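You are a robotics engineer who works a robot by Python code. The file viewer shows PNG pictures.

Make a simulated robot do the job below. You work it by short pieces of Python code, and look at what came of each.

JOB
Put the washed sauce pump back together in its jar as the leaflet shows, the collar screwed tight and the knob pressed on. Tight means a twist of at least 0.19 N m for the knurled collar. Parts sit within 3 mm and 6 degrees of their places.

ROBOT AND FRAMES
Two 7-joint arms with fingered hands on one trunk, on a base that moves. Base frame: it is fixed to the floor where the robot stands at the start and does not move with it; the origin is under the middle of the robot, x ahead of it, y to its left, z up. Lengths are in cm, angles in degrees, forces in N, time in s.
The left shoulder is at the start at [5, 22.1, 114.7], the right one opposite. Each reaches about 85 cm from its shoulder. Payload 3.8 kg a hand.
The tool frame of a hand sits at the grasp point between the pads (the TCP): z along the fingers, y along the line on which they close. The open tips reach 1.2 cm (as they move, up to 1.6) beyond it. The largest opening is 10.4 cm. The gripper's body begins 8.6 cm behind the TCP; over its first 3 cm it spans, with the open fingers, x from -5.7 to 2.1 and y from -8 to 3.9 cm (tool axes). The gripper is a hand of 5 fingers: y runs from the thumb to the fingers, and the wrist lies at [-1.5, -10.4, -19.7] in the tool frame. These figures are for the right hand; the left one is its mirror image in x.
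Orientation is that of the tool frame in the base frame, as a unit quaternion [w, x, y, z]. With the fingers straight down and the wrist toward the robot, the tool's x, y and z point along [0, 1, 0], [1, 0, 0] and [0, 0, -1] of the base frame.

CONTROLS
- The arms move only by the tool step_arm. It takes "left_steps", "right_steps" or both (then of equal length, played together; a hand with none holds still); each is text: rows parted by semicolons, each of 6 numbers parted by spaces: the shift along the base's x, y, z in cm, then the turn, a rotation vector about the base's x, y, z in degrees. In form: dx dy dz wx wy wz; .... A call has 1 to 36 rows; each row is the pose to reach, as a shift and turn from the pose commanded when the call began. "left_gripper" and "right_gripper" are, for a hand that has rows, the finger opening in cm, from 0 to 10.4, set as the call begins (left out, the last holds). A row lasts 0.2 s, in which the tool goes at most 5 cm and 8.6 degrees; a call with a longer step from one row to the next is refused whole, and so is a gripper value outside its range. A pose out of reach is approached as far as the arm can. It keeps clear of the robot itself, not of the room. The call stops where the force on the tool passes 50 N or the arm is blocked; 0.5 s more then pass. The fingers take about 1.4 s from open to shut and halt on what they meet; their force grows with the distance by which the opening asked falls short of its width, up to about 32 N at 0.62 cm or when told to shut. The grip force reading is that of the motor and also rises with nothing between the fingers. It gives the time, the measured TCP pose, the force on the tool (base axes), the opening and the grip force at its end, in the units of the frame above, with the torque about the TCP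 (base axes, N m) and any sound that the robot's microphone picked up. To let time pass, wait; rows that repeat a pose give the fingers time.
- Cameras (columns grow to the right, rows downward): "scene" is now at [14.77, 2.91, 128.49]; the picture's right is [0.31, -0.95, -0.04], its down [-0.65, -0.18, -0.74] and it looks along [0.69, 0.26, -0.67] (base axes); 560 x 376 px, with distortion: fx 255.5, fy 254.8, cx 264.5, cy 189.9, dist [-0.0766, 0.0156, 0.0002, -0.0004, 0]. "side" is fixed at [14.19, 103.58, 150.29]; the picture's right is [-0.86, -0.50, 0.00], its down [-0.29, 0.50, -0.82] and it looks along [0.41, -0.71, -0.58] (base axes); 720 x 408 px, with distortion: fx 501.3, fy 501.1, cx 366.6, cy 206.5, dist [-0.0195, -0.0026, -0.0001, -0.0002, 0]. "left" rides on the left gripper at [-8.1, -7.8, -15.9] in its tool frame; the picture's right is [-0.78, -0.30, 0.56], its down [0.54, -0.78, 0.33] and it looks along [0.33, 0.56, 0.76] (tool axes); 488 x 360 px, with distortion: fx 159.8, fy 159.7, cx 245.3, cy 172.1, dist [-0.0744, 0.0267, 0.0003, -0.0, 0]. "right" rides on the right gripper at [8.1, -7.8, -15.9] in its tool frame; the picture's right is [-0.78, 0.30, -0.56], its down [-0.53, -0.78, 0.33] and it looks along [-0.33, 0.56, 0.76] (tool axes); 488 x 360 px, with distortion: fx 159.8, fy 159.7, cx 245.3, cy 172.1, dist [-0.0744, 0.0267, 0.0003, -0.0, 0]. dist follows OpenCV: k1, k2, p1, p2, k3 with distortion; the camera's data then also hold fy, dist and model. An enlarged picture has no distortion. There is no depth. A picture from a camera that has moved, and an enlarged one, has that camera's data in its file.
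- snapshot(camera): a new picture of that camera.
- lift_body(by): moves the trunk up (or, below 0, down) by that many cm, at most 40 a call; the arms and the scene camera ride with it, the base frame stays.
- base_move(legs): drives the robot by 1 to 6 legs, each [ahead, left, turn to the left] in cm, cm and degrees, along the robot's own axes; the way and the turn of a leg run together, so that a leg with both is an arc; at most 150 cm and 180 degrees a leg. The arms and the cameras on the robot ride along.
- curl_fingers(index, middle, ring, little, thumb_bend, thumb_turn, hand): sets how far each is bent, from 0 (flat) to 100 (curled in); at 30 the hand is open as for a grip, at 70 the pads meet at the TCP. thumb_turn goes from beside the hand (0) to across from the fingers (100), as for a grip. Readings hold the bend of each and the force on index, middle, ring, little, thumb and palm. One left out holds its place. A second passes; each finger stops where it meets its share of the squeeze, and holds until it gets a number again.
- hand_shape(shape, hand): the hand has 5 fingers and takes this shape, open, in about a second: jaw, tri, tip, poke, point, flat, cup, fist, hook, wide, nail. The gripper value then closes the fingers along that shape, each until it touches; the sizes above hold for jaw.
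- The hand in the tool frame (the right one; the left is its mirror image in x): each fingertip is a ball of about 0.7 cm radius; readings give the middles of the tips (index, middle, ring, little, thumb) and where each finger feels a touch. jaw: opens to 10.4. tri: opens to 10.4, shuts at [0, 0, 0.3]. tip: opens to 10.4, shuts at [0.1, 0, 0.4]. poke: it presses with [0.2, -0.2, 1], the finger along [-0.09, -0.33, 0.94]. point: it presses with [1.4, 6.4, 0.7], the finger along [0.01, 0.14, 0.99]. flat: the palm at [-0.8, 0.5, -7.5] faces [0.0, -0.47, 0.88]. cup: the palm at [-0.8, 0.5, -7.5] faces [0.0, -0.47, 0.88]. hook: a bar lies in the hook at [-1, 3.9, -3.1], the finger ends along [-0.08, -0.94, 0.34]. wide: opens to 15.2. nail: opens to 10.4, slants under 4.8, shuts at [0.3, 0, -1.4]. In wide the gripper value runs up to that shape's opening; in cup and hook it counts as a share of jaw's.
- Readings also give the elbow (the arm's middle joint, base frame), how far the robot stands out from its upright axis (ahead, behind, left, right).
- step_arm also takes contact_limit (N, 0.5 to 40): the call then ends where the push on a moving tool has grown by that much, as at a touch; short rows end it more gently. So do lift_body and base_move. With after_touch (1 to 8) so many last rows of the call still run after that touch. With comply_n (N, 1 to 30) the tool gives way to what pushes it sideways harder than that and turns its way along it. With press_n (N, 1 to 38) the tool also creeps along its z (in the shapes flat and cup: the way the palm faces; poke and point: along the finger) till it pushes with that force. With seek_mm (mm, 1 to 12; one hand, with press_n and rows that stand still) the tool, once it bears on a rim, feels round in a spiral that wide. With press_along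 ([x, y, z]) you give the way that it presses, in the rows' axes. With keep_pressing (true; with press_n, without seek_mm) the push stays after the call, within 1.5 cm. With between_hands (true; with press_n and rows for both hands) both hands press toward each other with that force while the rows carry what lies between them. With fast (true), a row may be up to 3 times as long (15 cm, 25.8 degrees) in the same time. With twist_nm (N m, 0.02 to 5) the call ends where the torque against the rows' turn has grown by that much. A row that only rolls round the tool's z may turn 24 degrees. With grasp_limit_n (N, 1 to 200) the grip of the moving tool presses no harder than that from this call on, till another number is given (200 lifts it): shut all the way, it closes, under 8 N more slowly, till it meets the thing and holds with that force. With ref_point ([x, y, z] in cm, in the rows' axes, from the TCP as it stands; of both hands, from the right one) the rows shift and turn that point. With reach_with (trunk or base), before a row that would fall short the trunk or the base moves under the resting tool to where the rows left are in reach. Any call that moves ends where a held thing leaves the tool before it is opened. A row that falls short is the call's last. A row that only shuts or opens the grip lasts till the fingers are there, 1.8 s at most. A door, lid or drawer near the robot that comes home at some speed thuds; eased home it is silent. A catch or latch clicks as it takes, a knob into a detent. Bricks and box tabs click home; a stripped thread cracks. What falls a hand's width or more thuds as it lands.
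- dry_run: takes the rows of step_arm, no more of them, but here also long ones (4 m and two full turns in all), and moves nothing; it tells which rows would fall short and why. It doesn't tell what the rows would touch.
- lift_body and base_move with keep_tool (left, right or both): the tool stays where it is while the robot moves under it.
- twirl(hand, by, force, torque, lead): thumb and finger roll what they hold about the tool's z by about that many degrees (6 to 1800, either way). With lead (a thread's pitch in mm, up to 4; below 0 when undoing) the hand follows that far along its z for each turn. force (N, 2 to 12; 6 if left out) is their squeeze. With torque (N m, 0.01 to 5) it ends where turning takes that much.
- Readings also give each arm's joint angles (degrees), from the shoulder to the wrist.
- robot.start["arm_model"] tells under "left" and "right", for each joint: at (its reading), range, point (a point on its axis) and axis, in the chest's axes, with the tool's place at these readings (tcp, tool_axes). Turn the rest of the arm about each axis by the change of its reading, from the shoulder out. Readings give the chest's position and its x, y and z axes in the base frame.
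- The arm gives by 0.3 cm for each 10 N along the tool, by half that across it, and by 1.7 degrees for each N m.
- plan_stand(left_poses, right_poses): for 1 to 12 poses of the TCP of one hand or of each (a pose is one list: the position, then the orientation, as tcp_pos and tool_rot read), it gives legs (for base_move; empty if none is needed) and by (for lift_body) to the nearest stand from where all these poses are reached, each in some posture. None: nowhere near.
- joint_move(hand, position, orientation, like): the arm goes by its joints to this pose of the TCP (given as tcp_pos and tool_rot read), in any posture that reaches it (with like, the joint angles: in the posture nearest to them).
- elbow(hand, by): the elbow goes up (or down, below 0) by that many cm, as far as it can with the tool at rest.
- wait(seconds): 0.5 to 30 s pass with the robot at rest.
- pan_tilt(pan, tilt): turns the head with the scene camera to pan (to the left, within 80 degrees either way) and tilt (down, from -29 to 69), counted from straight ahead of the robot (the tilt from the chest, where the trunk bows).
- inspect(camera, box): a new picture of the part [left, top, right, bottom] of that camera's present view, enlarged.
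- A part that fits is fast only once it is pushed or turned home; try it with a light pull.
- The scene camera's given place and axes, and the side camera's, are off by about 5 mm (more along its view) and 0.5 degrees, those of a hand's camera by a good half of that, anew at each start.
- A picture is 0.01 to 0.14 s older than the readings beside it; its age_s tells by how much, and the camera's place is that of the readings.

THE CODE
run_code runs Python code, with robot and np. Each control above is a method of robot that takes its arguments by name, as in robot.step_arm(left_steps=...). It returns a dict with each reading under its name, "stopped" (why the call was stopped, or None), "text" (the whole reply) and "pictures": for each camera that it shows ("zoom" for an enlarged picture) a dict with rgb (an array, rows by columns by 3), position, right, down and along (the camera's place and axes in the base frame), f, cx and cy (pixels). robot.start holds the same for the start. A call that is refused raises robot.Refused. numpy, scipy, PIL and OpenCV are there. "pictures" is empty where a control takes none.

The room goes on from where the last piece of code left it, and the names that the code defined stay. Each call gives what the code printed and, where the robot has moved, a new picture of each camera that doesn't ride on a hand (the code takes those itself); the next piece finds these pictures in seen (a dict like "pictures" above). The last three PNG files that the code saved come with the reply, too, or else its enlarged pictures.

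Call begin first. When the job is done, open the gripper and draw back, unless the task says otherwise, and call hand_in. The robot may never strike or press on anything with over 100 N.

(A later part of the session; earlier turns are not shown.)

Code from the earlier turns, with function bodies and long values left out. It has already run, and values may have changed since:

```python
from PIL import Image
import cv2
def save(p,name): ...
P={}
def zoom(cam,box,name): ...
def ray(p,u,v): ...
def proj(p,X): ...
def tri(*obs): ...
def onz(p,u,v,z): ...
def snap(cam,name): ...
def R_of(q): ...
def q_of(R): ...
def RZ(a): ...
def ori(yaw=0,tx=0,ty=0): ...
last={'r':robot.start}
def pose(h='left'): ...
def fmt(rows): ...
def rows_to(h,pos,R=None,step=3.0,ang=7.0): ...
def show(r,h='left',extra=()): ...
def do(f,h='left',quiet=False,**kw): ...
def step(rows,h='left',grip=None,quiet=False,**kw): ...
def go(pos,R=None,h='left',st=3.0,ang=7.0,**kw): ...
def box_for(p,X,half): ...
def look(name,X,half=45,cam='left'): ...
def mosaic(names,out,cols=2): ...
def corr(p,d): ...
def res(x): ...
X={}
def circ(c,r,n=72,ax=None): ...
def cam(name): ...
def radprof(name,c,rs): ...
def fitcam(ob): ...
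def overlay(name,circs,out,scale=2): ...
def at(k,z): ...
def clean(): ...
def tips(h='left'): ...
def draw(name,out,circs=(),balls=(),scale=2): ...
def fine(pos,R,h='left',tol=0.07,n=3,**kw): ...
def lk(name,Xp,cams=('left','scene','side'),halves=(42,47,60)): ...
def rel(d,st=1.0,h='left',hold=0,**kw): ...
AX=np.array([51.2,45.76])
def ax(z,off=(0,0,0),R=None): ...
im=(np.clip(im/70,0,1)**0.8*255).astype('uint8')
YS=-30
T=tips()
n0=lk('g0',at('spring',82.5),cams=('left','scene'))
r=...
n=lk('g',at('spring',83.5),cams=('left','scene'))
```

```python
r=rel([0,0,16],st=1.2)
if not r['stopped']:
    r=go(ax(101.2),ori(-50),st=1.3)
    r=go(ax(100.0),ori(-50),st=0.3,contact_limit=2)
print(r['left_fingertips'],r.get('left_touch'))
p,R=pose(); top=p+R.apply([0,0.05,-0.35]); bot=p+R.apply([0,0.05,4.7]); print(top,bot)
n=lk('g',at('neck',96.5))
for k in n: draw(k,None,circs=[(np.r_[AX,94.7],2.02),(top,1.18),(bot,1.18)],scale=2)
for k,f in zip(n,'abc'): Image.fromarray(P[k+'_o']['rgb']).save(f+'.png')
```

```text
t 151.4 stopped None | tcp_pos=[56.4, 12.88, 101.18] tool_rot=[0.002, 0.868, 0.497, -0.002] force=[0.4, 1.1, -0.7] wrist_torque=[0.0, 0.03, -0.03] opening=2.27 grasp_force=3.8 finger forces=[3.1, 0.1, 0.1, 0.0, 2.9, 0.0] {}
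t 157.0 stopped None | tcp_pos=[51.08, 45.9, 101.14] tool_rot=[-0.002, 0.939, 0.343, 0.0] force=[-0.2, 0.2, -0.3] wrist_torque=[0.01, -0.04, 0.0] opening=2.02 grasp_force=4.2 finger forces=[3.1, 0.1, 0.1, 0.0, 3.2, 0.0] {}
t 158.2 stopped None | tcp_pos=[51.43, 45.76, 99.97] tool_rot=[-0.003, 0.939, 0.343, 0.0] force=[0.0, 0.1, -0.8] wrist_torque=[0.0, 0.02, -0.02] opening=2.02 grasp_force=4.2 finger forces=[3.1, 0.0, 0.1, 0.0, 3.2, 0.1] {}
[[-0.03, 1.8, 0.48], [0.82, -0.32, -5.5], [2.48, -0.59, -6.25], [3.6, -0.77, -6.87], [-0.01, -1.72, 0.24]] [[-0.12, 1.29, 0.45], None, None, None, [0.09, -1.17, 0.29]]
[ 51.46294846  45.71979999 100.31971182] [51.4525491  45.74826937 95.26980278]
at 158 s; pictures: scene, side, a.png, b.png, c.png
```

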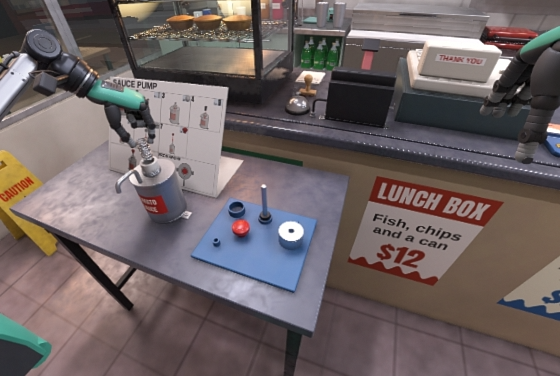

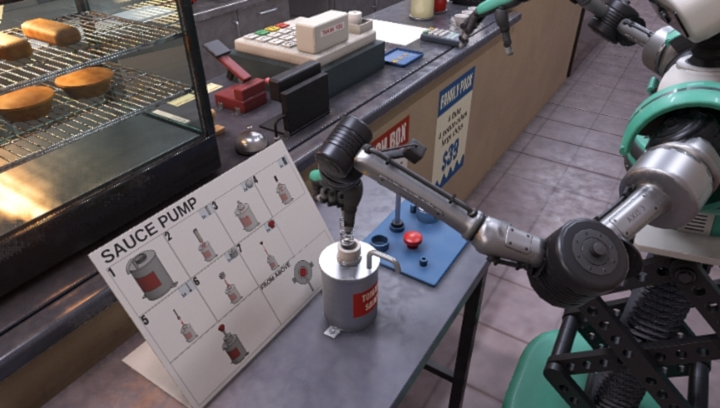

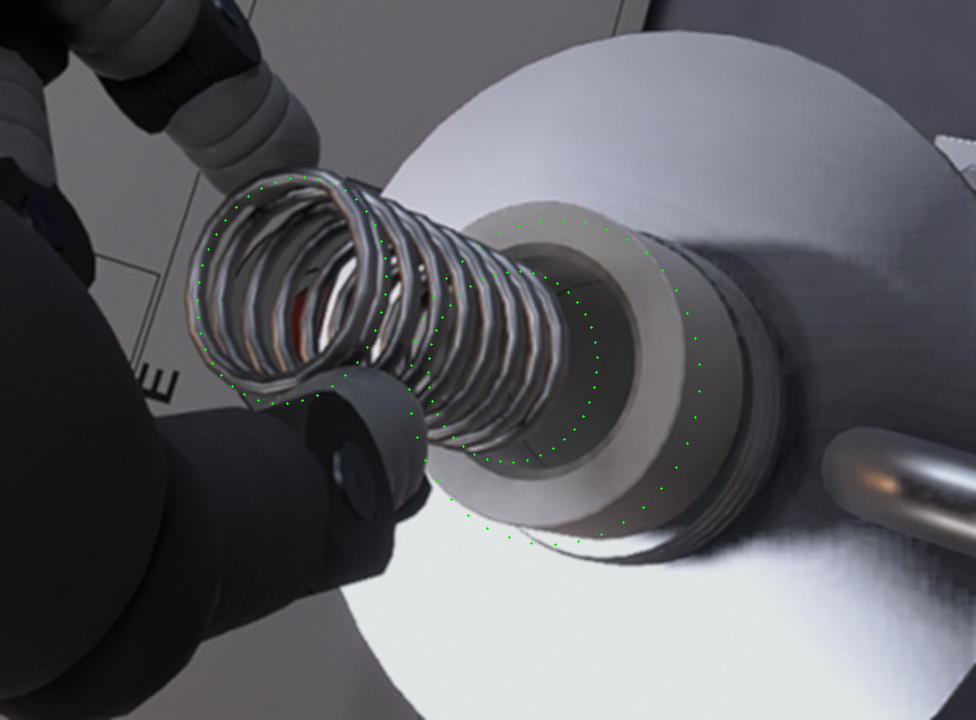

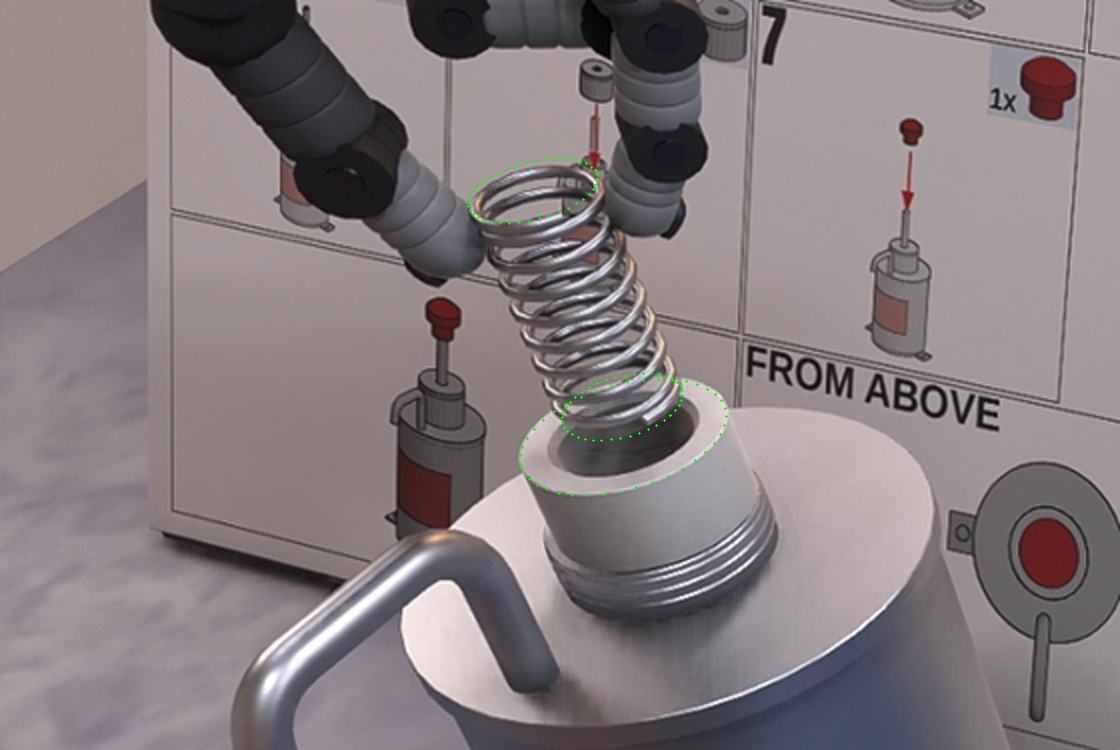

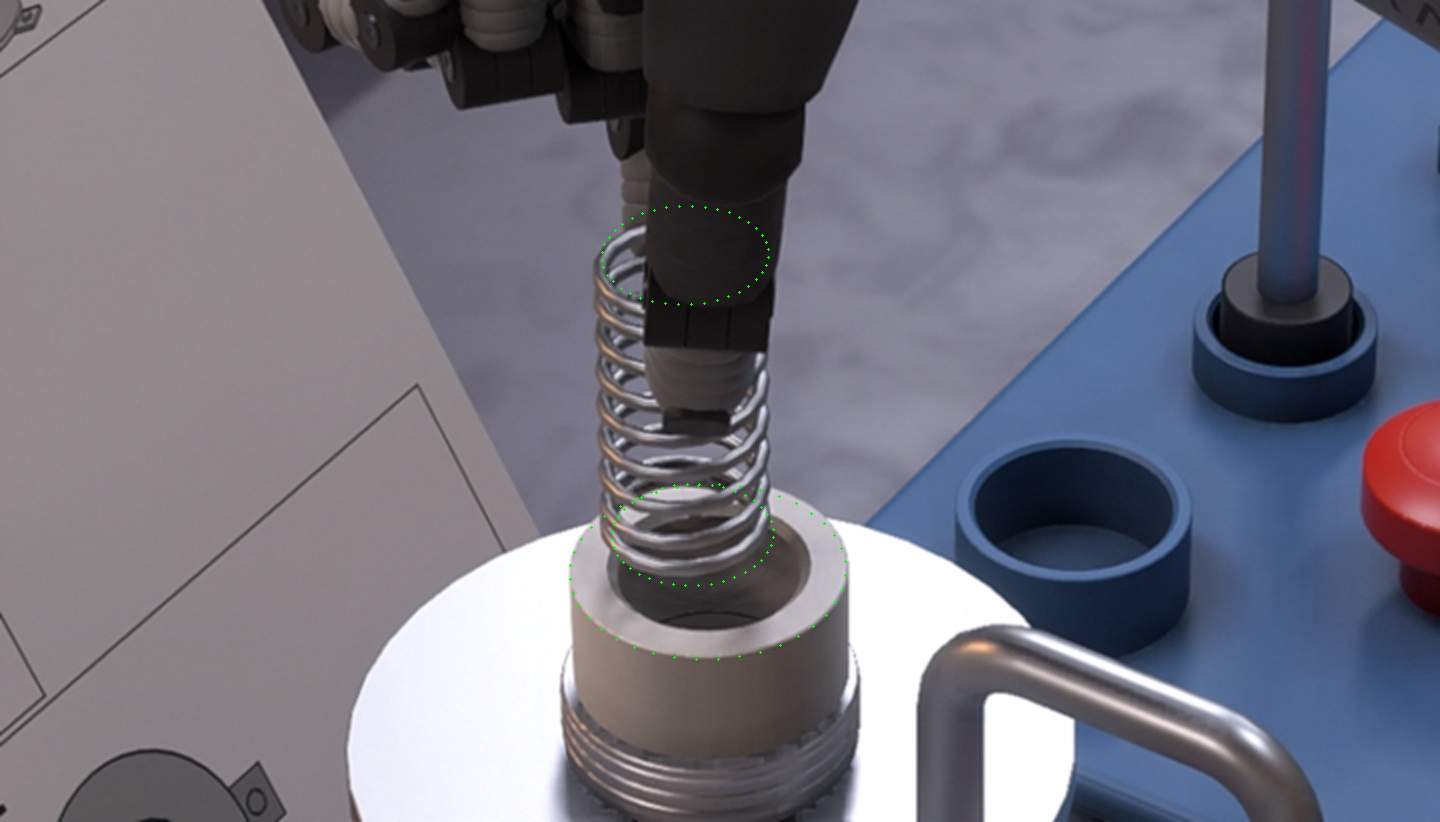

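```python
def chk(name,Xp,circs=(),balls=(),cams=('left','scene','side'),halves=(42,47,60),crop=None):
    n=lk(name,Xp,cams=cams,halves=halves); ims=[]
    for k in n:
        draw(k,None,circs=circs,balls=balls,scale=2)
        im=P[k+'_o']['rgb']; u,v=proj(cam(k),np.array(Xp,float))*2; H,W=im.shape[:2]; c=crop or 240
        u=int(min(max(u,c),W-c)); v=int(min(max(v,c*1.3),H-c*1.3))
        ims.append(im[v-int(c*1.3):v+int(c*1.3),u-c:u+c])
    Image.fromarray(np.hstack(ims)).save('m.png'); return n
rel([-0.22,-0.03,-0.15],hold=2)
p,R=pose(); top=p+R.apply([0.05,0.05,-0.35]); bot=p+R.apply([0.05,0.05,4.55]); print(top,bot)
chk('g',at('neck',95.8),circs=[(np.r_[AX,94.7],2.02),(np.r_[AX,bot[2]],1.18)])
```

```text
t 159.0 stopped None | tcp_pos=[51.16, 45.6, 99.93] tool_rot=[-0.003, 0.939, 0.343, 0.0] force=[0.0, -0.8, 0.1] wrist_torque=[-0.02, -0.01, -0.02] opening=2.02 grasp_force=4.6 finger forces=[3.4, 0.0, 0.0, 0.0, 3.5, 0.0] {}
[ 51.23117625  45.5920277  100.27981478] [51.22108578 45.61965145 95.37990304]
at 159 s; pictures: scene, side, m.png
```

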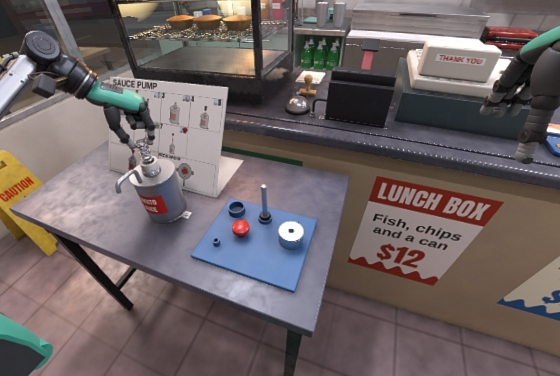

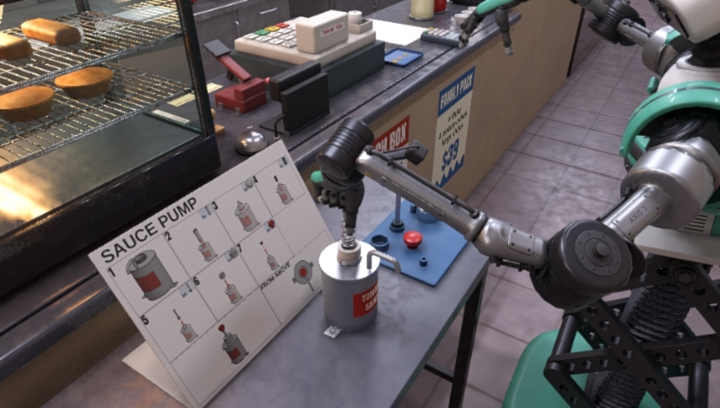

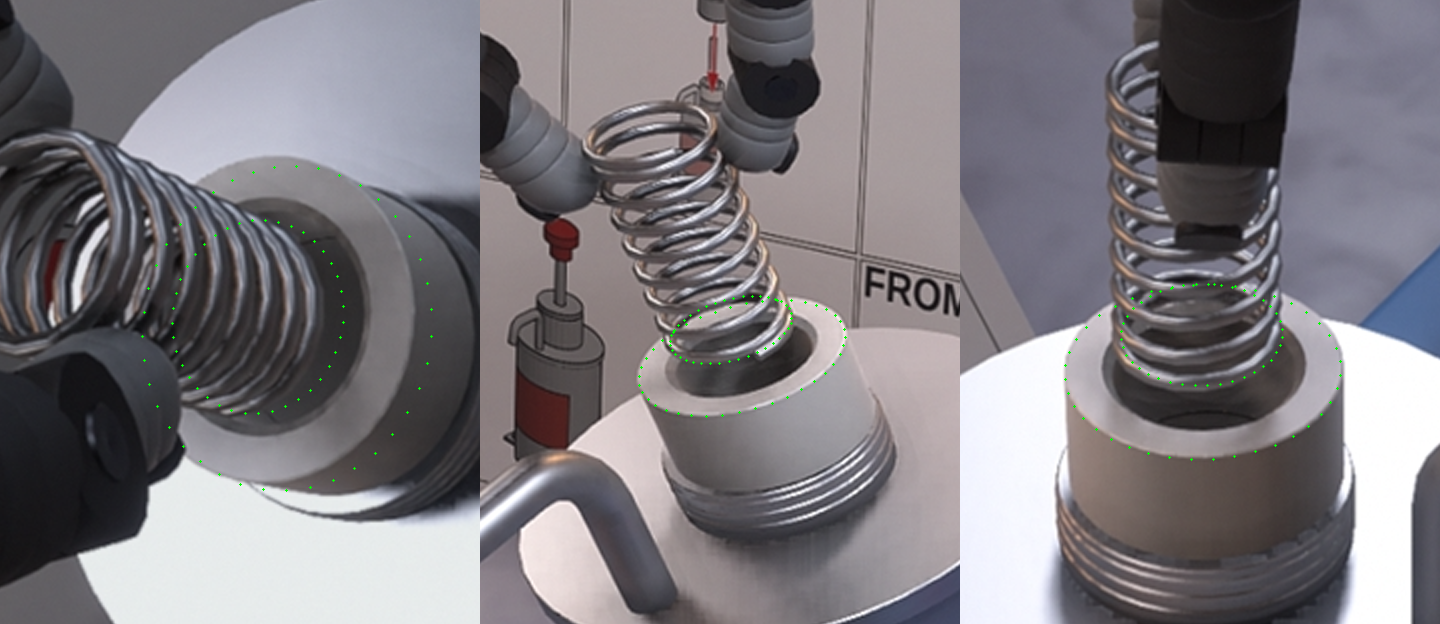

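```python
r=rel([-0.04,0.0,-1.6],st=0.12,contact_limit=2)
print(r.get('left_touch'))
chk('g',at('neck',95.8),circs=[(np.r_[AX,94.7],2.02)])
```

```text
t 162.1 stopped None | tcp_pos=[51.16, 45.64, 98.3] tool_rot=[-0.002, 0.939, 0.343, 0.0] force=[0.5, 0.1, -0.4] wrist_torque=[0.0, 0.01, -0.03] opening=2.13 grasp_force=3.9 finger forces=[3.2, 0.0, 0.1, 0.0, 3.0, 0.0] {}
[[-0.06, 1.27, 0.52], None, None, None, [0.14, -1.17, 0.25]]
at 162 s; pictures: scene, side, m.png
```

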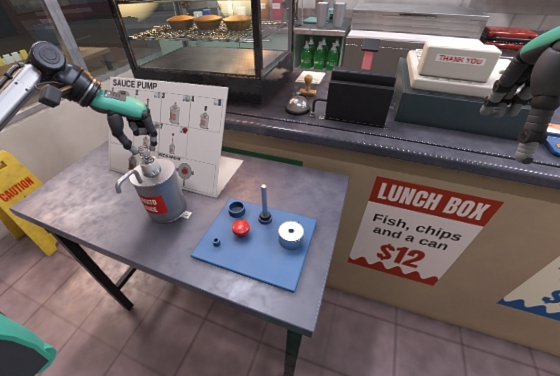

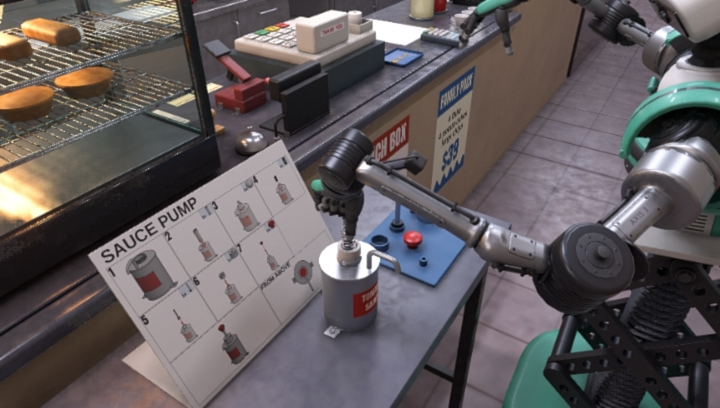

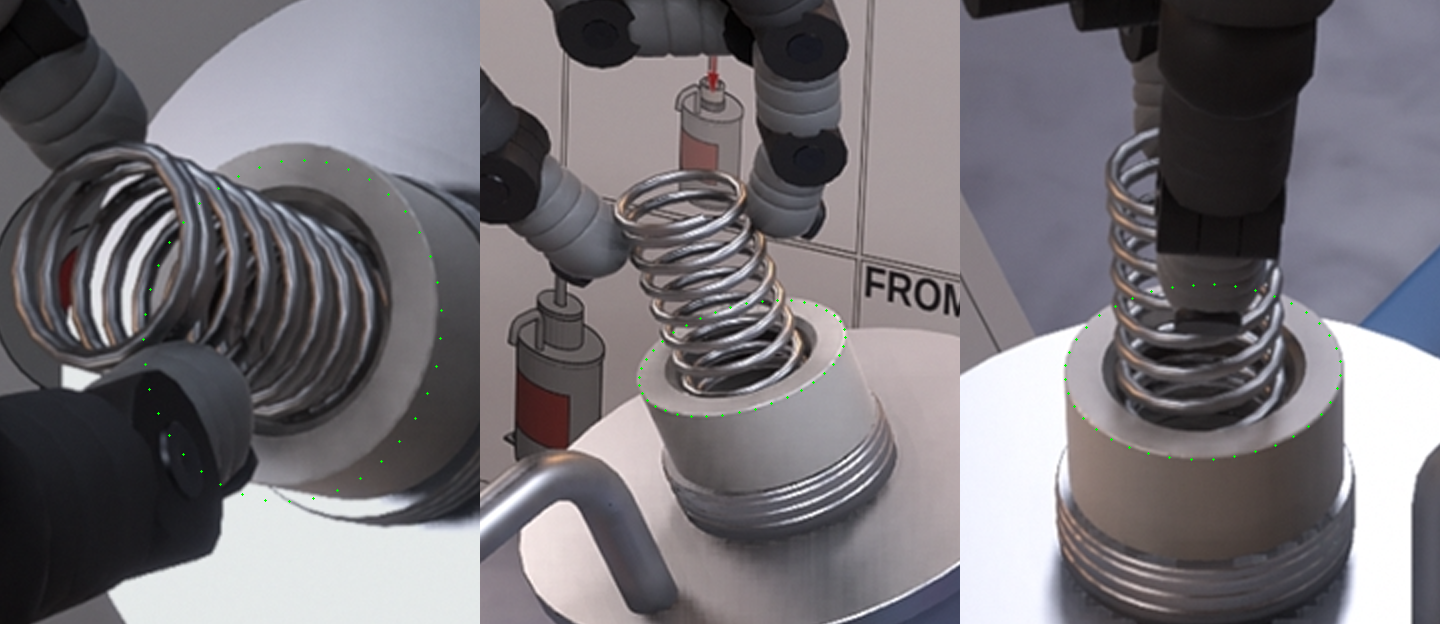

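```python
r=rel([-0.06,0.0,-2.1],st=0.2,contact_limit=2)
r=step([np.zeros(6)]*5,grip=3.4)
n=lk('g',at('neck',95.3),cams=('left','scene'))
rel([0,0,5],st=1)
R=ori(0); camoff=R.apply([-8.1,-7.8,-15.9])
go(np.r_[AX-camoff[:2]+[-1.2,-0.5],101.5],R,st=2)
n2=lk('bore',np.r_[AX,90],cams=('left',))
mosaic(n+n2,'m.png')
im=P['bore_left']['rgb'][80:280,130:360].astype(float); im=(np.clip(im/110,0,1)**0.8*255).astype('uint8')
Image.fromarray(cv2.resize(im,None,fx=3,fy=3,interpolation=cv2.INTER_CUBIC)).save('a.png')
```

```text
t 164.6 stopped None | tcp_pos=[51.13, 45.77, 96.13] tool_rot=[-0.002, 0.939, 0.343, 0.0] force=[-1.1, -0.4, -0.8] wrist_torque=[-0.02, -0.02, 0.0] opening=2.11 grasp_force=4.7 finger forces=[3.1, 0.0, 0.1, 0.0, 3.0, 0.1] {}
t 166.6 stopped None | tcp_pos=[51.16, 45.79, 96.11] tool_rot=[-0.002, 0.939, 0.343, 0.0] force=[0.7, 0.2, -0.6] wrist_torque=[0.02, -0.02, 0.01] opening=3.43 grasp_force=0.2 finger forces=[0.0, 0.0, 0.1, 0.0, 0.0, 0.0] {}
t 168.0 stopped None | tcp_pos=[51.18, 45.65, 101.14] tool_rot=[-0.003, 0.939, 0.343, 0.0] force=[0.6, 0.7, 1.0] wrist_torque=[0.01, -0.06, 0.01] opening=3.43 grasp_force=0.0 finger forces=[0.0, 0.0, 0.0, 0.0, 0.1, 0.0] {}
t 170.2 stopped None | tcp_pos=[57.73, 53.35, 101.6] tool_rot=[0.0, 0.707, 0.707, 0.003] force=[-0.3, 0.4, -0.3] wrist_torque=[0.0, -0.03, 0.01] opening=3.43 grasp_force=0.1 finger forces=[0.0, 0.0, 0.0, 0.0, 0.1, 0.1] {}
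at 170 s; pictures: scene, side, m.png, a.png
```

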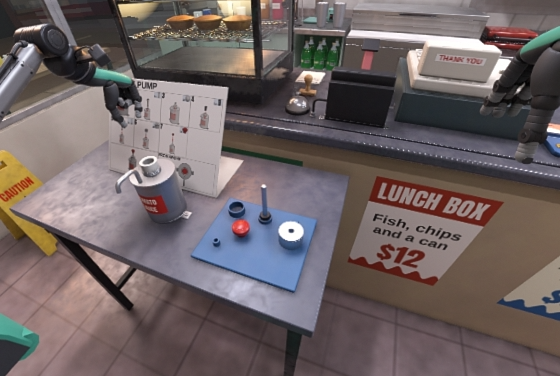

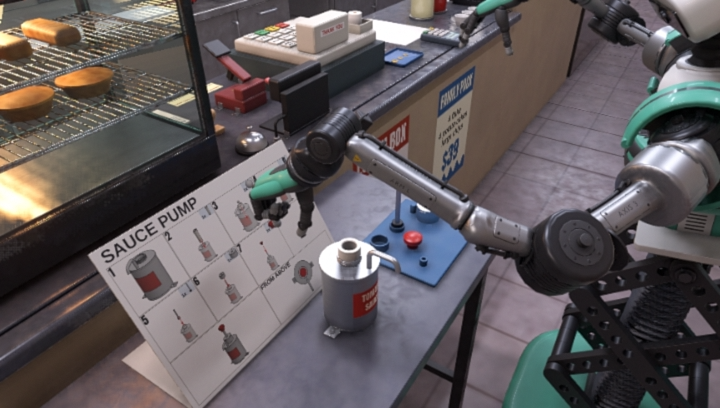

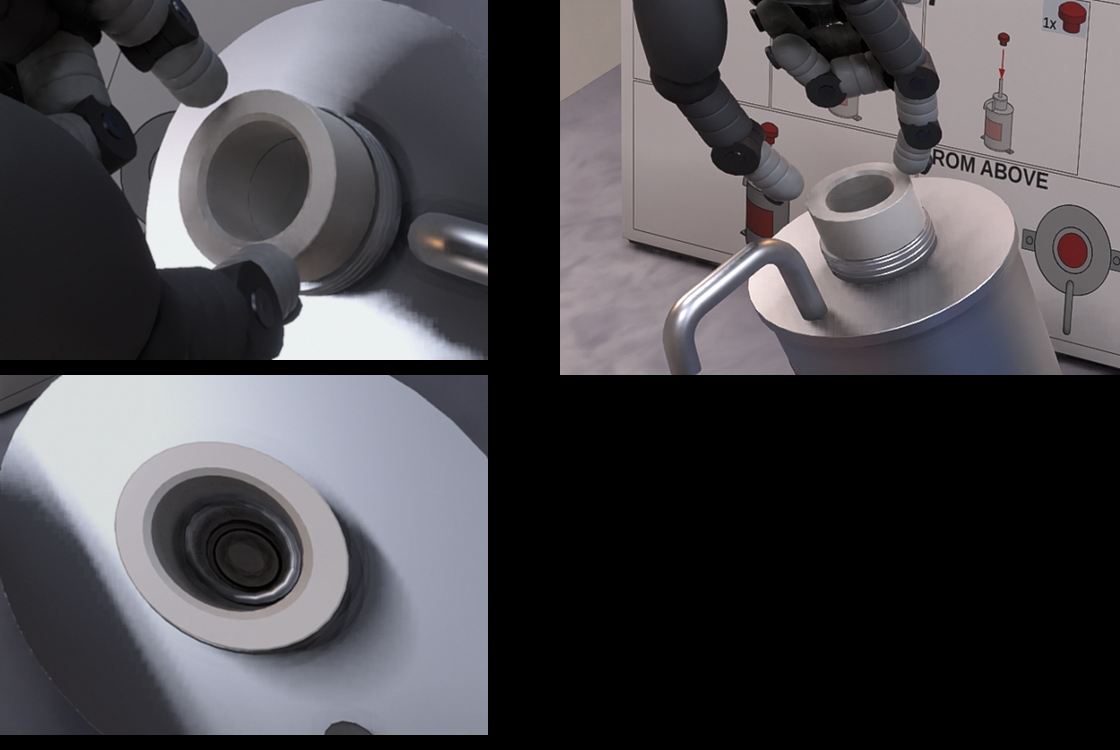

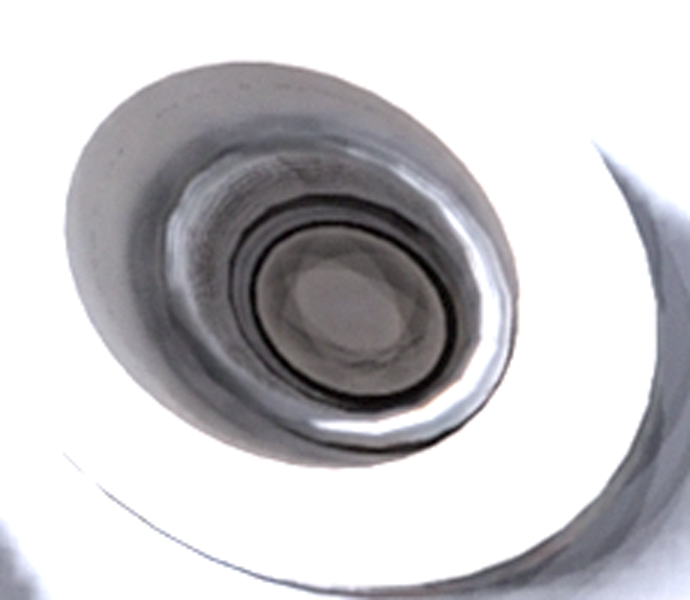

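```python
YB=-50
go((52,30,101),ori(YB))
go(at('rod',95),ori(YB),grip=3.0)
r=go(at('rod',89.6),ori(YB),st=0.5,contact_limit=2.5)
r=step([np.zeros(6)]*3,grip=2.0)
T=tips(); print(T.round(2))
chk('g',at('rod',89.5),circs=[(X['rod'],0.55)],balls=[(T[0],0.7),(T[4],0.7)])
```

```text
t 172.5 stopped None | tcp_pos=[51.98, 29.94, 101.03] tool_rot=[0.002, 0.94, 0.342, 0.0] force=[0.6, -0.2, -0.5] wrist_torque=[0.02, -0.02, 0.01] opening=3.43 grasp_force=0.1 finger forces=[0.0, 0.0, 0.0, 0.0, 0.0, 0.0] {}
t 174.0 stopped None | tcp_pos=[55.1, 18.67, 95.03] tool_rot=[0.002, 0.94, 0.342, 0.0] force=[-0.1, -0.7, -1.2] wrist_torque=[0.0, -0.02, -0.01] opening=3.07 grasp_force=0.0 finger forces=[0.0, 0.0, 0.0, 0.0, 0.0, 0.1] {}
t 176.7 stopped None | tcp_pos=[55.13, 18.94, 89.45] tool_rot=[-0.002, 0.939, 0.343, -0.001] force=[-0.4, -0.3, 0.6] wrist_torque=[0.0, 0.02, 0.02] opening=3.07 grasp_force=0.0 finger forces=[0.0, 0.0, 0.0, 0.0, 0.0, 0.1] {}
t 178.0 stopped None | tcp_pos=[55.13, 18.95, 89.47] tool_rot=[-0.002, 0.939, 0.343, -0.001] force=[0.0, 1.1, -0.2] wrist_torque=[0.03, 0.0, -0.02] opening=2.07 grasp_force=0.1 finger forces=[0.1, 0.0, 0.0, 0.0, 0.0, 0.0] {}
[[56.16 17.59 89.06]
 [55.59 19.74 94.21]
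 [56.59 21.16 95.07]
 [57.44 21.89 95.64]
 [53.92 20.34 89.2 ]]
at 178 s; pictures: scene, side, m.png
```

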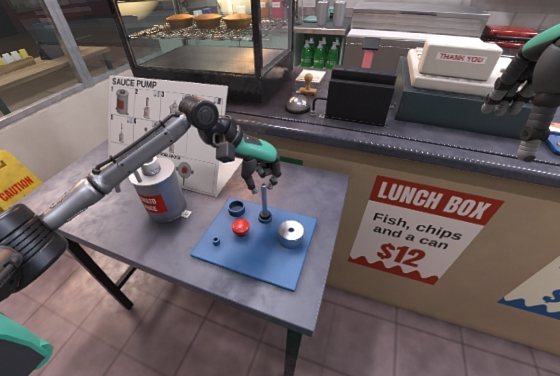

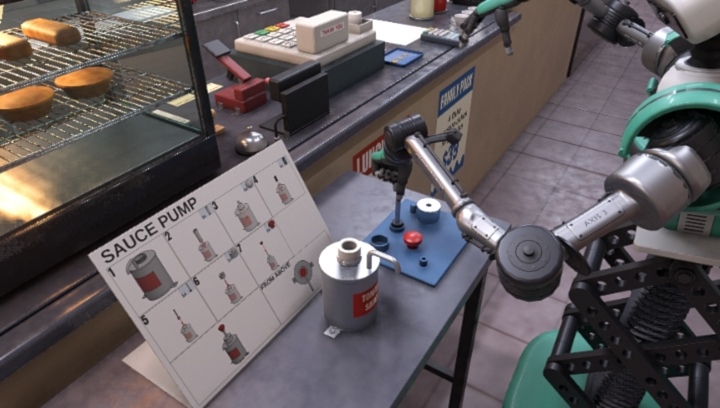

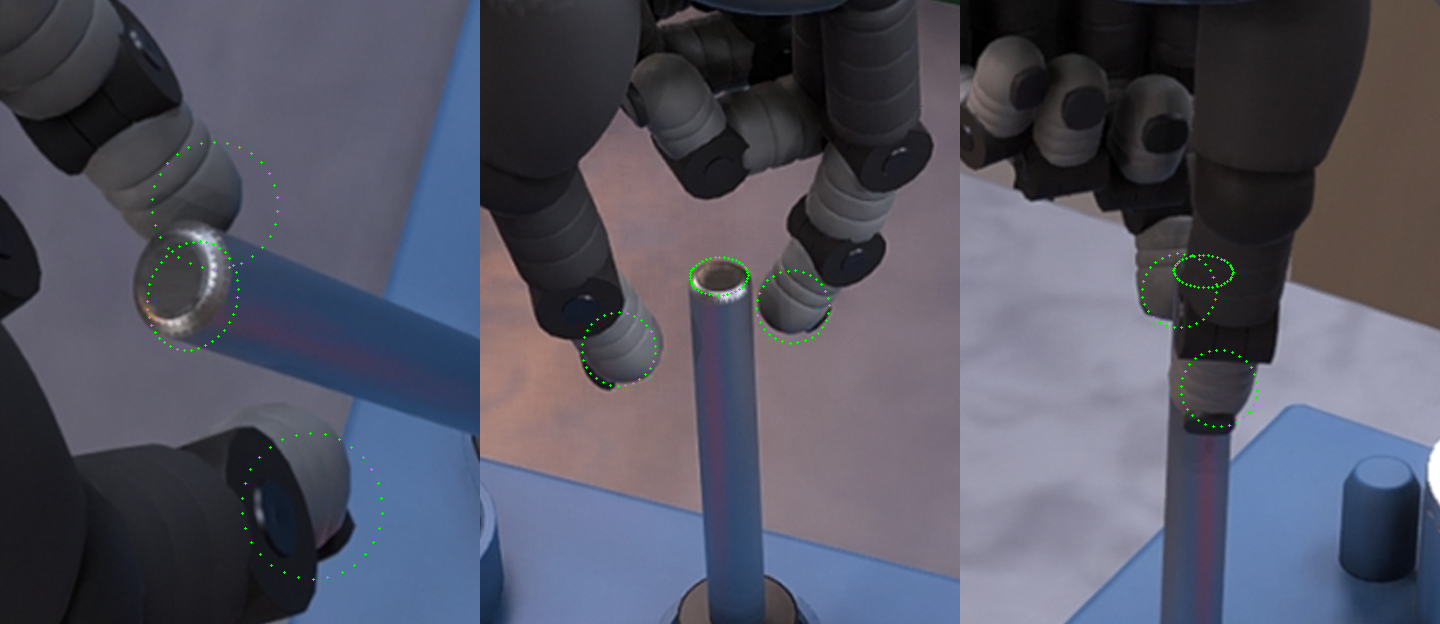

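```python
p,R=pose(); q=P['g_left']; print(R.inv().apply(q['position']-p), R.inv().apply(q['along']), R.inv().apply(q['right']), last['r']['left_fingertips'])
rel([-0.02,-0.2,0.05],hold=2)
T=tips(); print(T.round(2))
chk('g',at('rod',89.5),circs=[(X['rod'],0.55)],balls=[(T[0],0.7),(T[4],0.7)])
p,R=pose(); q=P['g_left']; print(R.inv().apply(q['position']-p), R.inv().apply(q['along']), R.inv().apply(q['right']), last['r']['left_fingertips'])
```

```text
[ -8.0391572   -7.6269492  -16.09219057] [0.33270289 0.55652026 0.76126556] [-0.77559894 -0.29757603  0.55662093] [[-0.09, 1.71, 0.4], [0.86, -0.33, -4.74], [2.54, -0.77, -5.6], [3.66, -0.79, -6.17], [-0.03, -1.84, 0.28]]
t 178.6 stopped None | tcp_pos=[55.14, 18.6, 89.49] tool_rot=[-0.002, 0.939, 0.343, -0.001] force=[0.6, -0.2, -0.3] wrist_torque=[0.01, 0.03, 0.0] opening=2.03 grasp_force=0.0 finger forces=[0.1, 0.1, 0.0, 0.0, 0.1, 0.0] {}
[[56.17 17.24 89.08]
 [55.6  19.39 94.23]
 [56.6  20.81 95.09]
 [57.45 21.54 95.66]
 [53.93 19.99 89.22]]
[ -7.9810404   -7.69482502 -15.8819162 ] [0.33103621 0.55694829 0.7617645 ] [-0.77667453 -0.29770407  0.55512203] [[-0.09, 1.71, 0.4], [0.86, -0.33, -4.74], [2.54, -0.77, -5.6], [3.66, -0.79, -6.17], [-0.03, -1.84, 0.28]]
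at 179 s; pictures: scene, side, m.png
```

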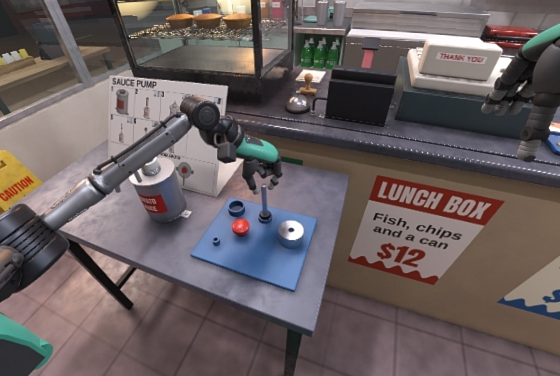

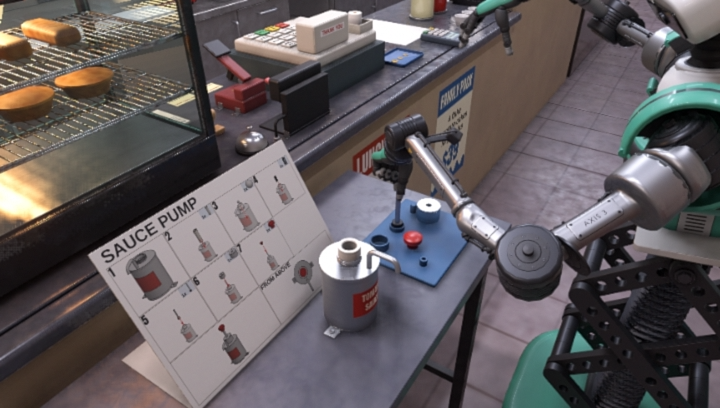

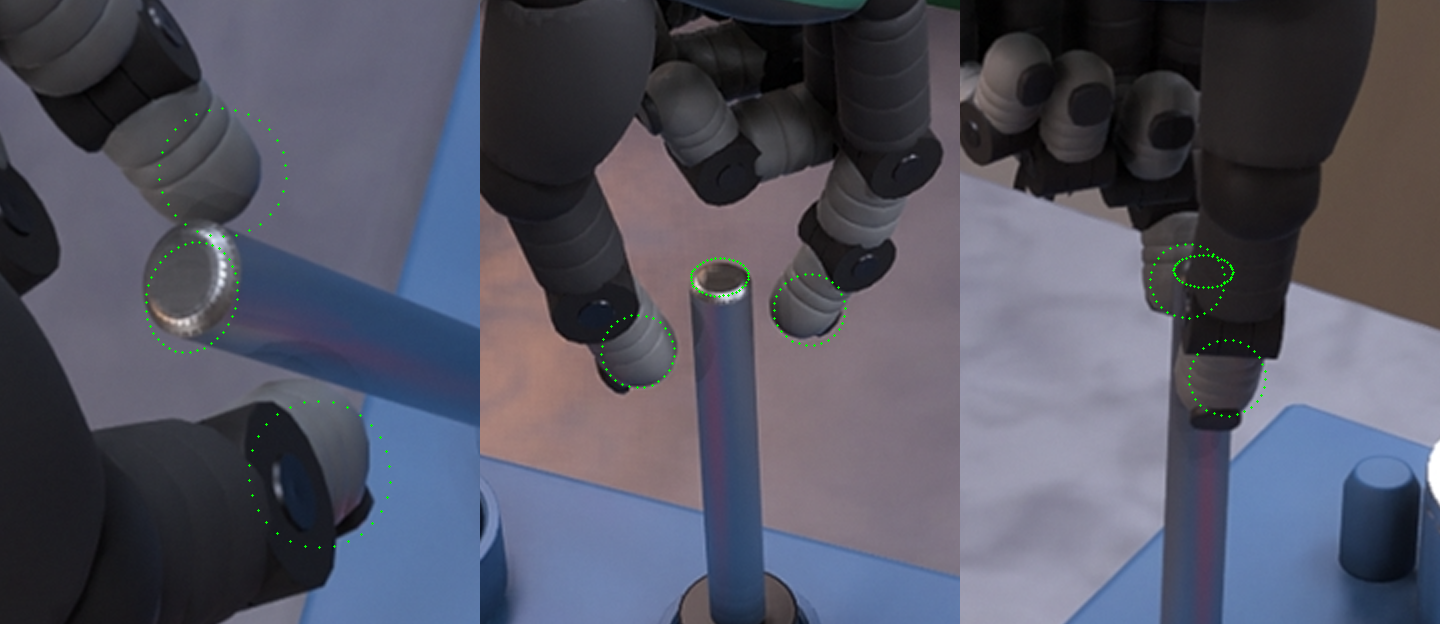

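```python
r=step([np.zeros(6)]*8,grip=0,grasp_limit_n=6)
print(r['left_fingertips'],r.get('left_touch'))
n0=lk('g0',at('rod',87),cams=('left','scene'),halves=(50,60,60))
if r['left_finger forces'][0]>2 and r['left_finger forces'][4]>2:
    r=rel([0,0,1.8],st=0.25,hold=2,contact_limit=4)
    print(r['left_fingertips'],r.get('left_touch'))
n=lk('g',at('rod',87),cams=('left','scene'),halves=(50,60,60))
mosaic(n0+n,'m.png')
```

```text
t 181.0 stopped None | tcp_pos=[55.14, 18.62, 89.48] tool_rot=[-0.002, 0.939, 0.343, -0.001] force=[0.7, 0.4, 0.7] wrist_torque=[0.01, -0.02, 0.03] opening=0.52 grasp_force=6.0 finger forces=[6.7, 0.0, 0.0, 0.0, 6.9, 0.0] {}
[[-0.06, 1.06, 0.45], [0.76, -0.22, -5.9], [2.56, -0.52, -6.56], [3.68, -0.5, -7.12], [0.02, -1.02, 0.28]] [[-0.13, 0.68, 0.41], None, None, None, [-0.13, -0.55, 0.21]]
t 183.2 stopped None | tcp_pos=[55.23, 18.59, 91.47] tool_rot=[-0.002, 0.939, 0.343, -0.001] force=[-1.2, -0.3, -0.6] wrist_torque=[-0.04, 0.02, -0.03] opening=0.52 grasp_force=6.7 finger forces=[6.6, 0.1, 0.0, 0.0, 6.6, 0.1] {}
[[-0.06, 1.06, 0.45], [0.76, -0.22, -5.9], [2.56, -0.52, -6.56], [3.68, -0.5, -7.12], [0.01, -1.12, 0.28]] [[-0.24, 0.68, 0.43], None, None, None, [-0.1, -0.51, 0.33]]
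at 183 s; pictures: scene, side, m.png
```

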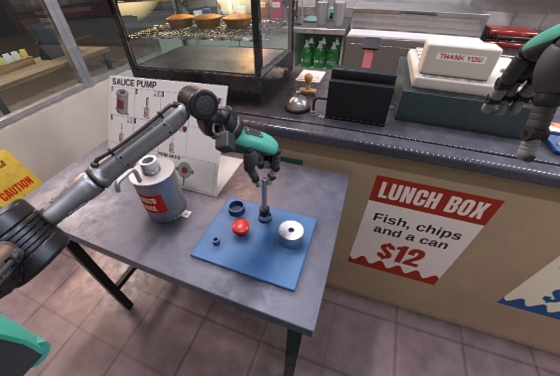

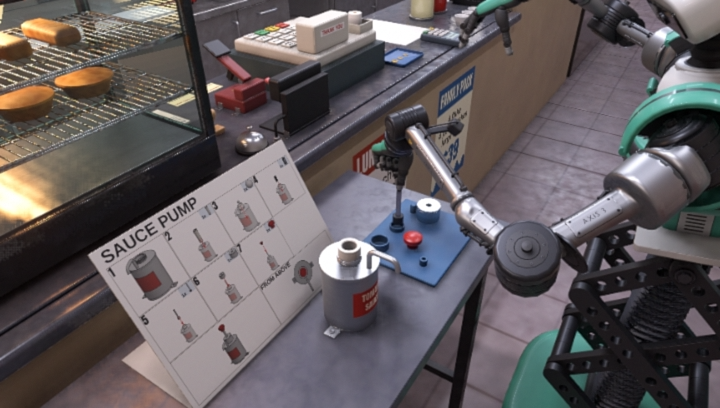

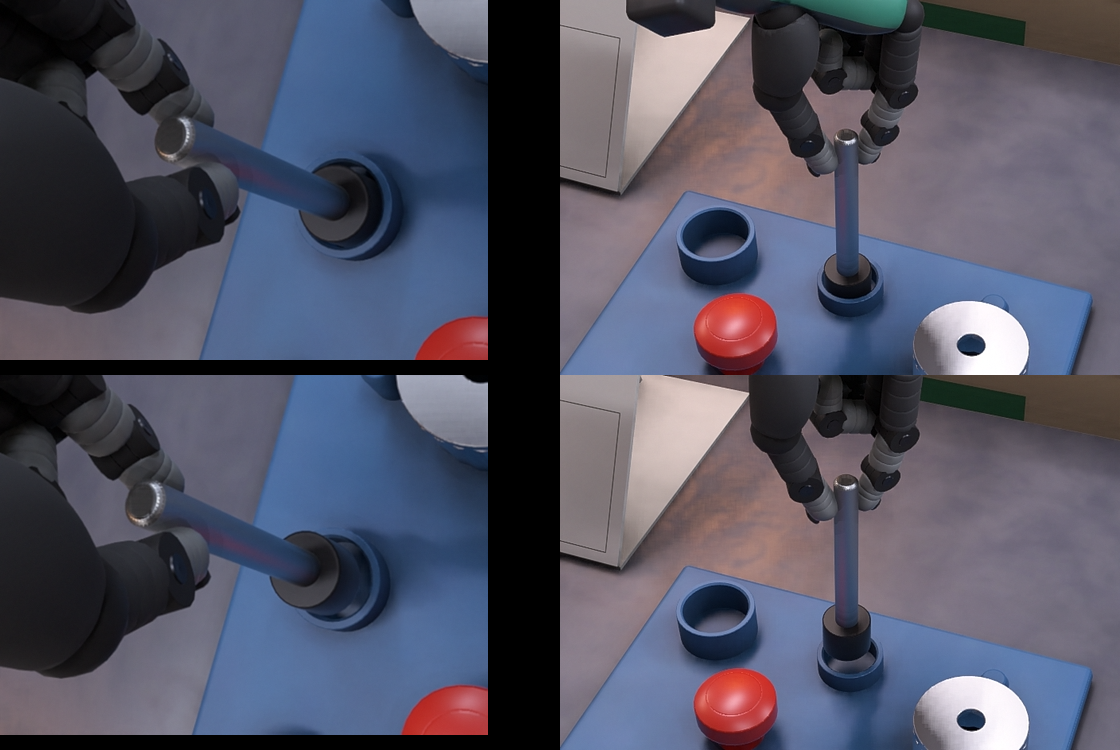

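```python
def tcp_cam(name='g_left'):
    q=P[name]; M=np.array([q['right'],q['down'],q['along']]).T
    return np.array(q['position'])-pose()[1].apply([-8.1,-7.8,-15.9])
r=rel([0,0,16],st=1.2)
if not r['stopped']:
    r=go(ax(107.3),ori(-50),st=1.0)
    r=rel([0,0,-1.0],st=0.25,hold=3)
print(r['left_fingertips'],r.get('left_touch'))
p,R=pose(); 
n=lk('g',at('neck',100),halves=(42,70,100)); print(tcp_cam())
for k in n: draw(k,None,circs=[(np.r_[AX,94.7],2.02),(np.r_[AX,p[2]-10.45],1.22),(np.r_[AX,p[2]-8.6],1.22),(np.r_[AX,p[2]+1],0.55)],scale=2)
for k,f in zip(n,'abc'): Image.fromarray(P[k+'_o']['rgb']).save(f+'.png')
```

```text
t 186.5 stopped None | tcp_pos=[55.11, 18.61, 107.44] tool_rot=[-0.002, 0.939, 0.343, -0.001] force=[1.1, -0.1, -0.3] wrist_torque=[0.0, 0.01, 0.01] opening=0.52 grasp_force=6.4 finger forces=[6.5, 0.0, 0.0, 0.0, 6.6, 0.0] {}
t 192.5 stopped None | tcp_pos=[51.22, 45.71, 107.17] tool_rot=[-0.002, 0.939, 0.343, -0.001] force=[-0.6, -0.4, -0.5] wrist_torque=[-0.04, 0.02, 0.01] opening=0.52 grasp_force=5.7 finger forces=[6.4, 0.0, 0.1, 0.1, 6.6, 0.0] {}
t 194.0 stopped None | tcp_pos=[51.24, 45.7, 106.16] tool_rot=[-0.002, 0.939, 0.343, -0.001] force=[1.3, -0.3, -1.3] wrist_torque=[-0.01, 0.01, -0.01] opening=0.52 grasp_force=5.8 finger forces=[6.3, 0.0, 0.1, 0.0, 6.6, 0.0] {}
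[[-0.06, 1.06, 0.45], [0.76, -0.22, -5.9], [2.45, -0.45, -6.61], [3.68, -0.5, -7.12], [-0.11, -1.12, 0.33]] [[-0.19, 0.7, 0.43], None, None, None, [-0.17, -0.47, 0.24]]
[ 51.39868293  45.73632105 106.24138867]
at 194 s; pictures: scene, side, a.png, b.png, c.png
```

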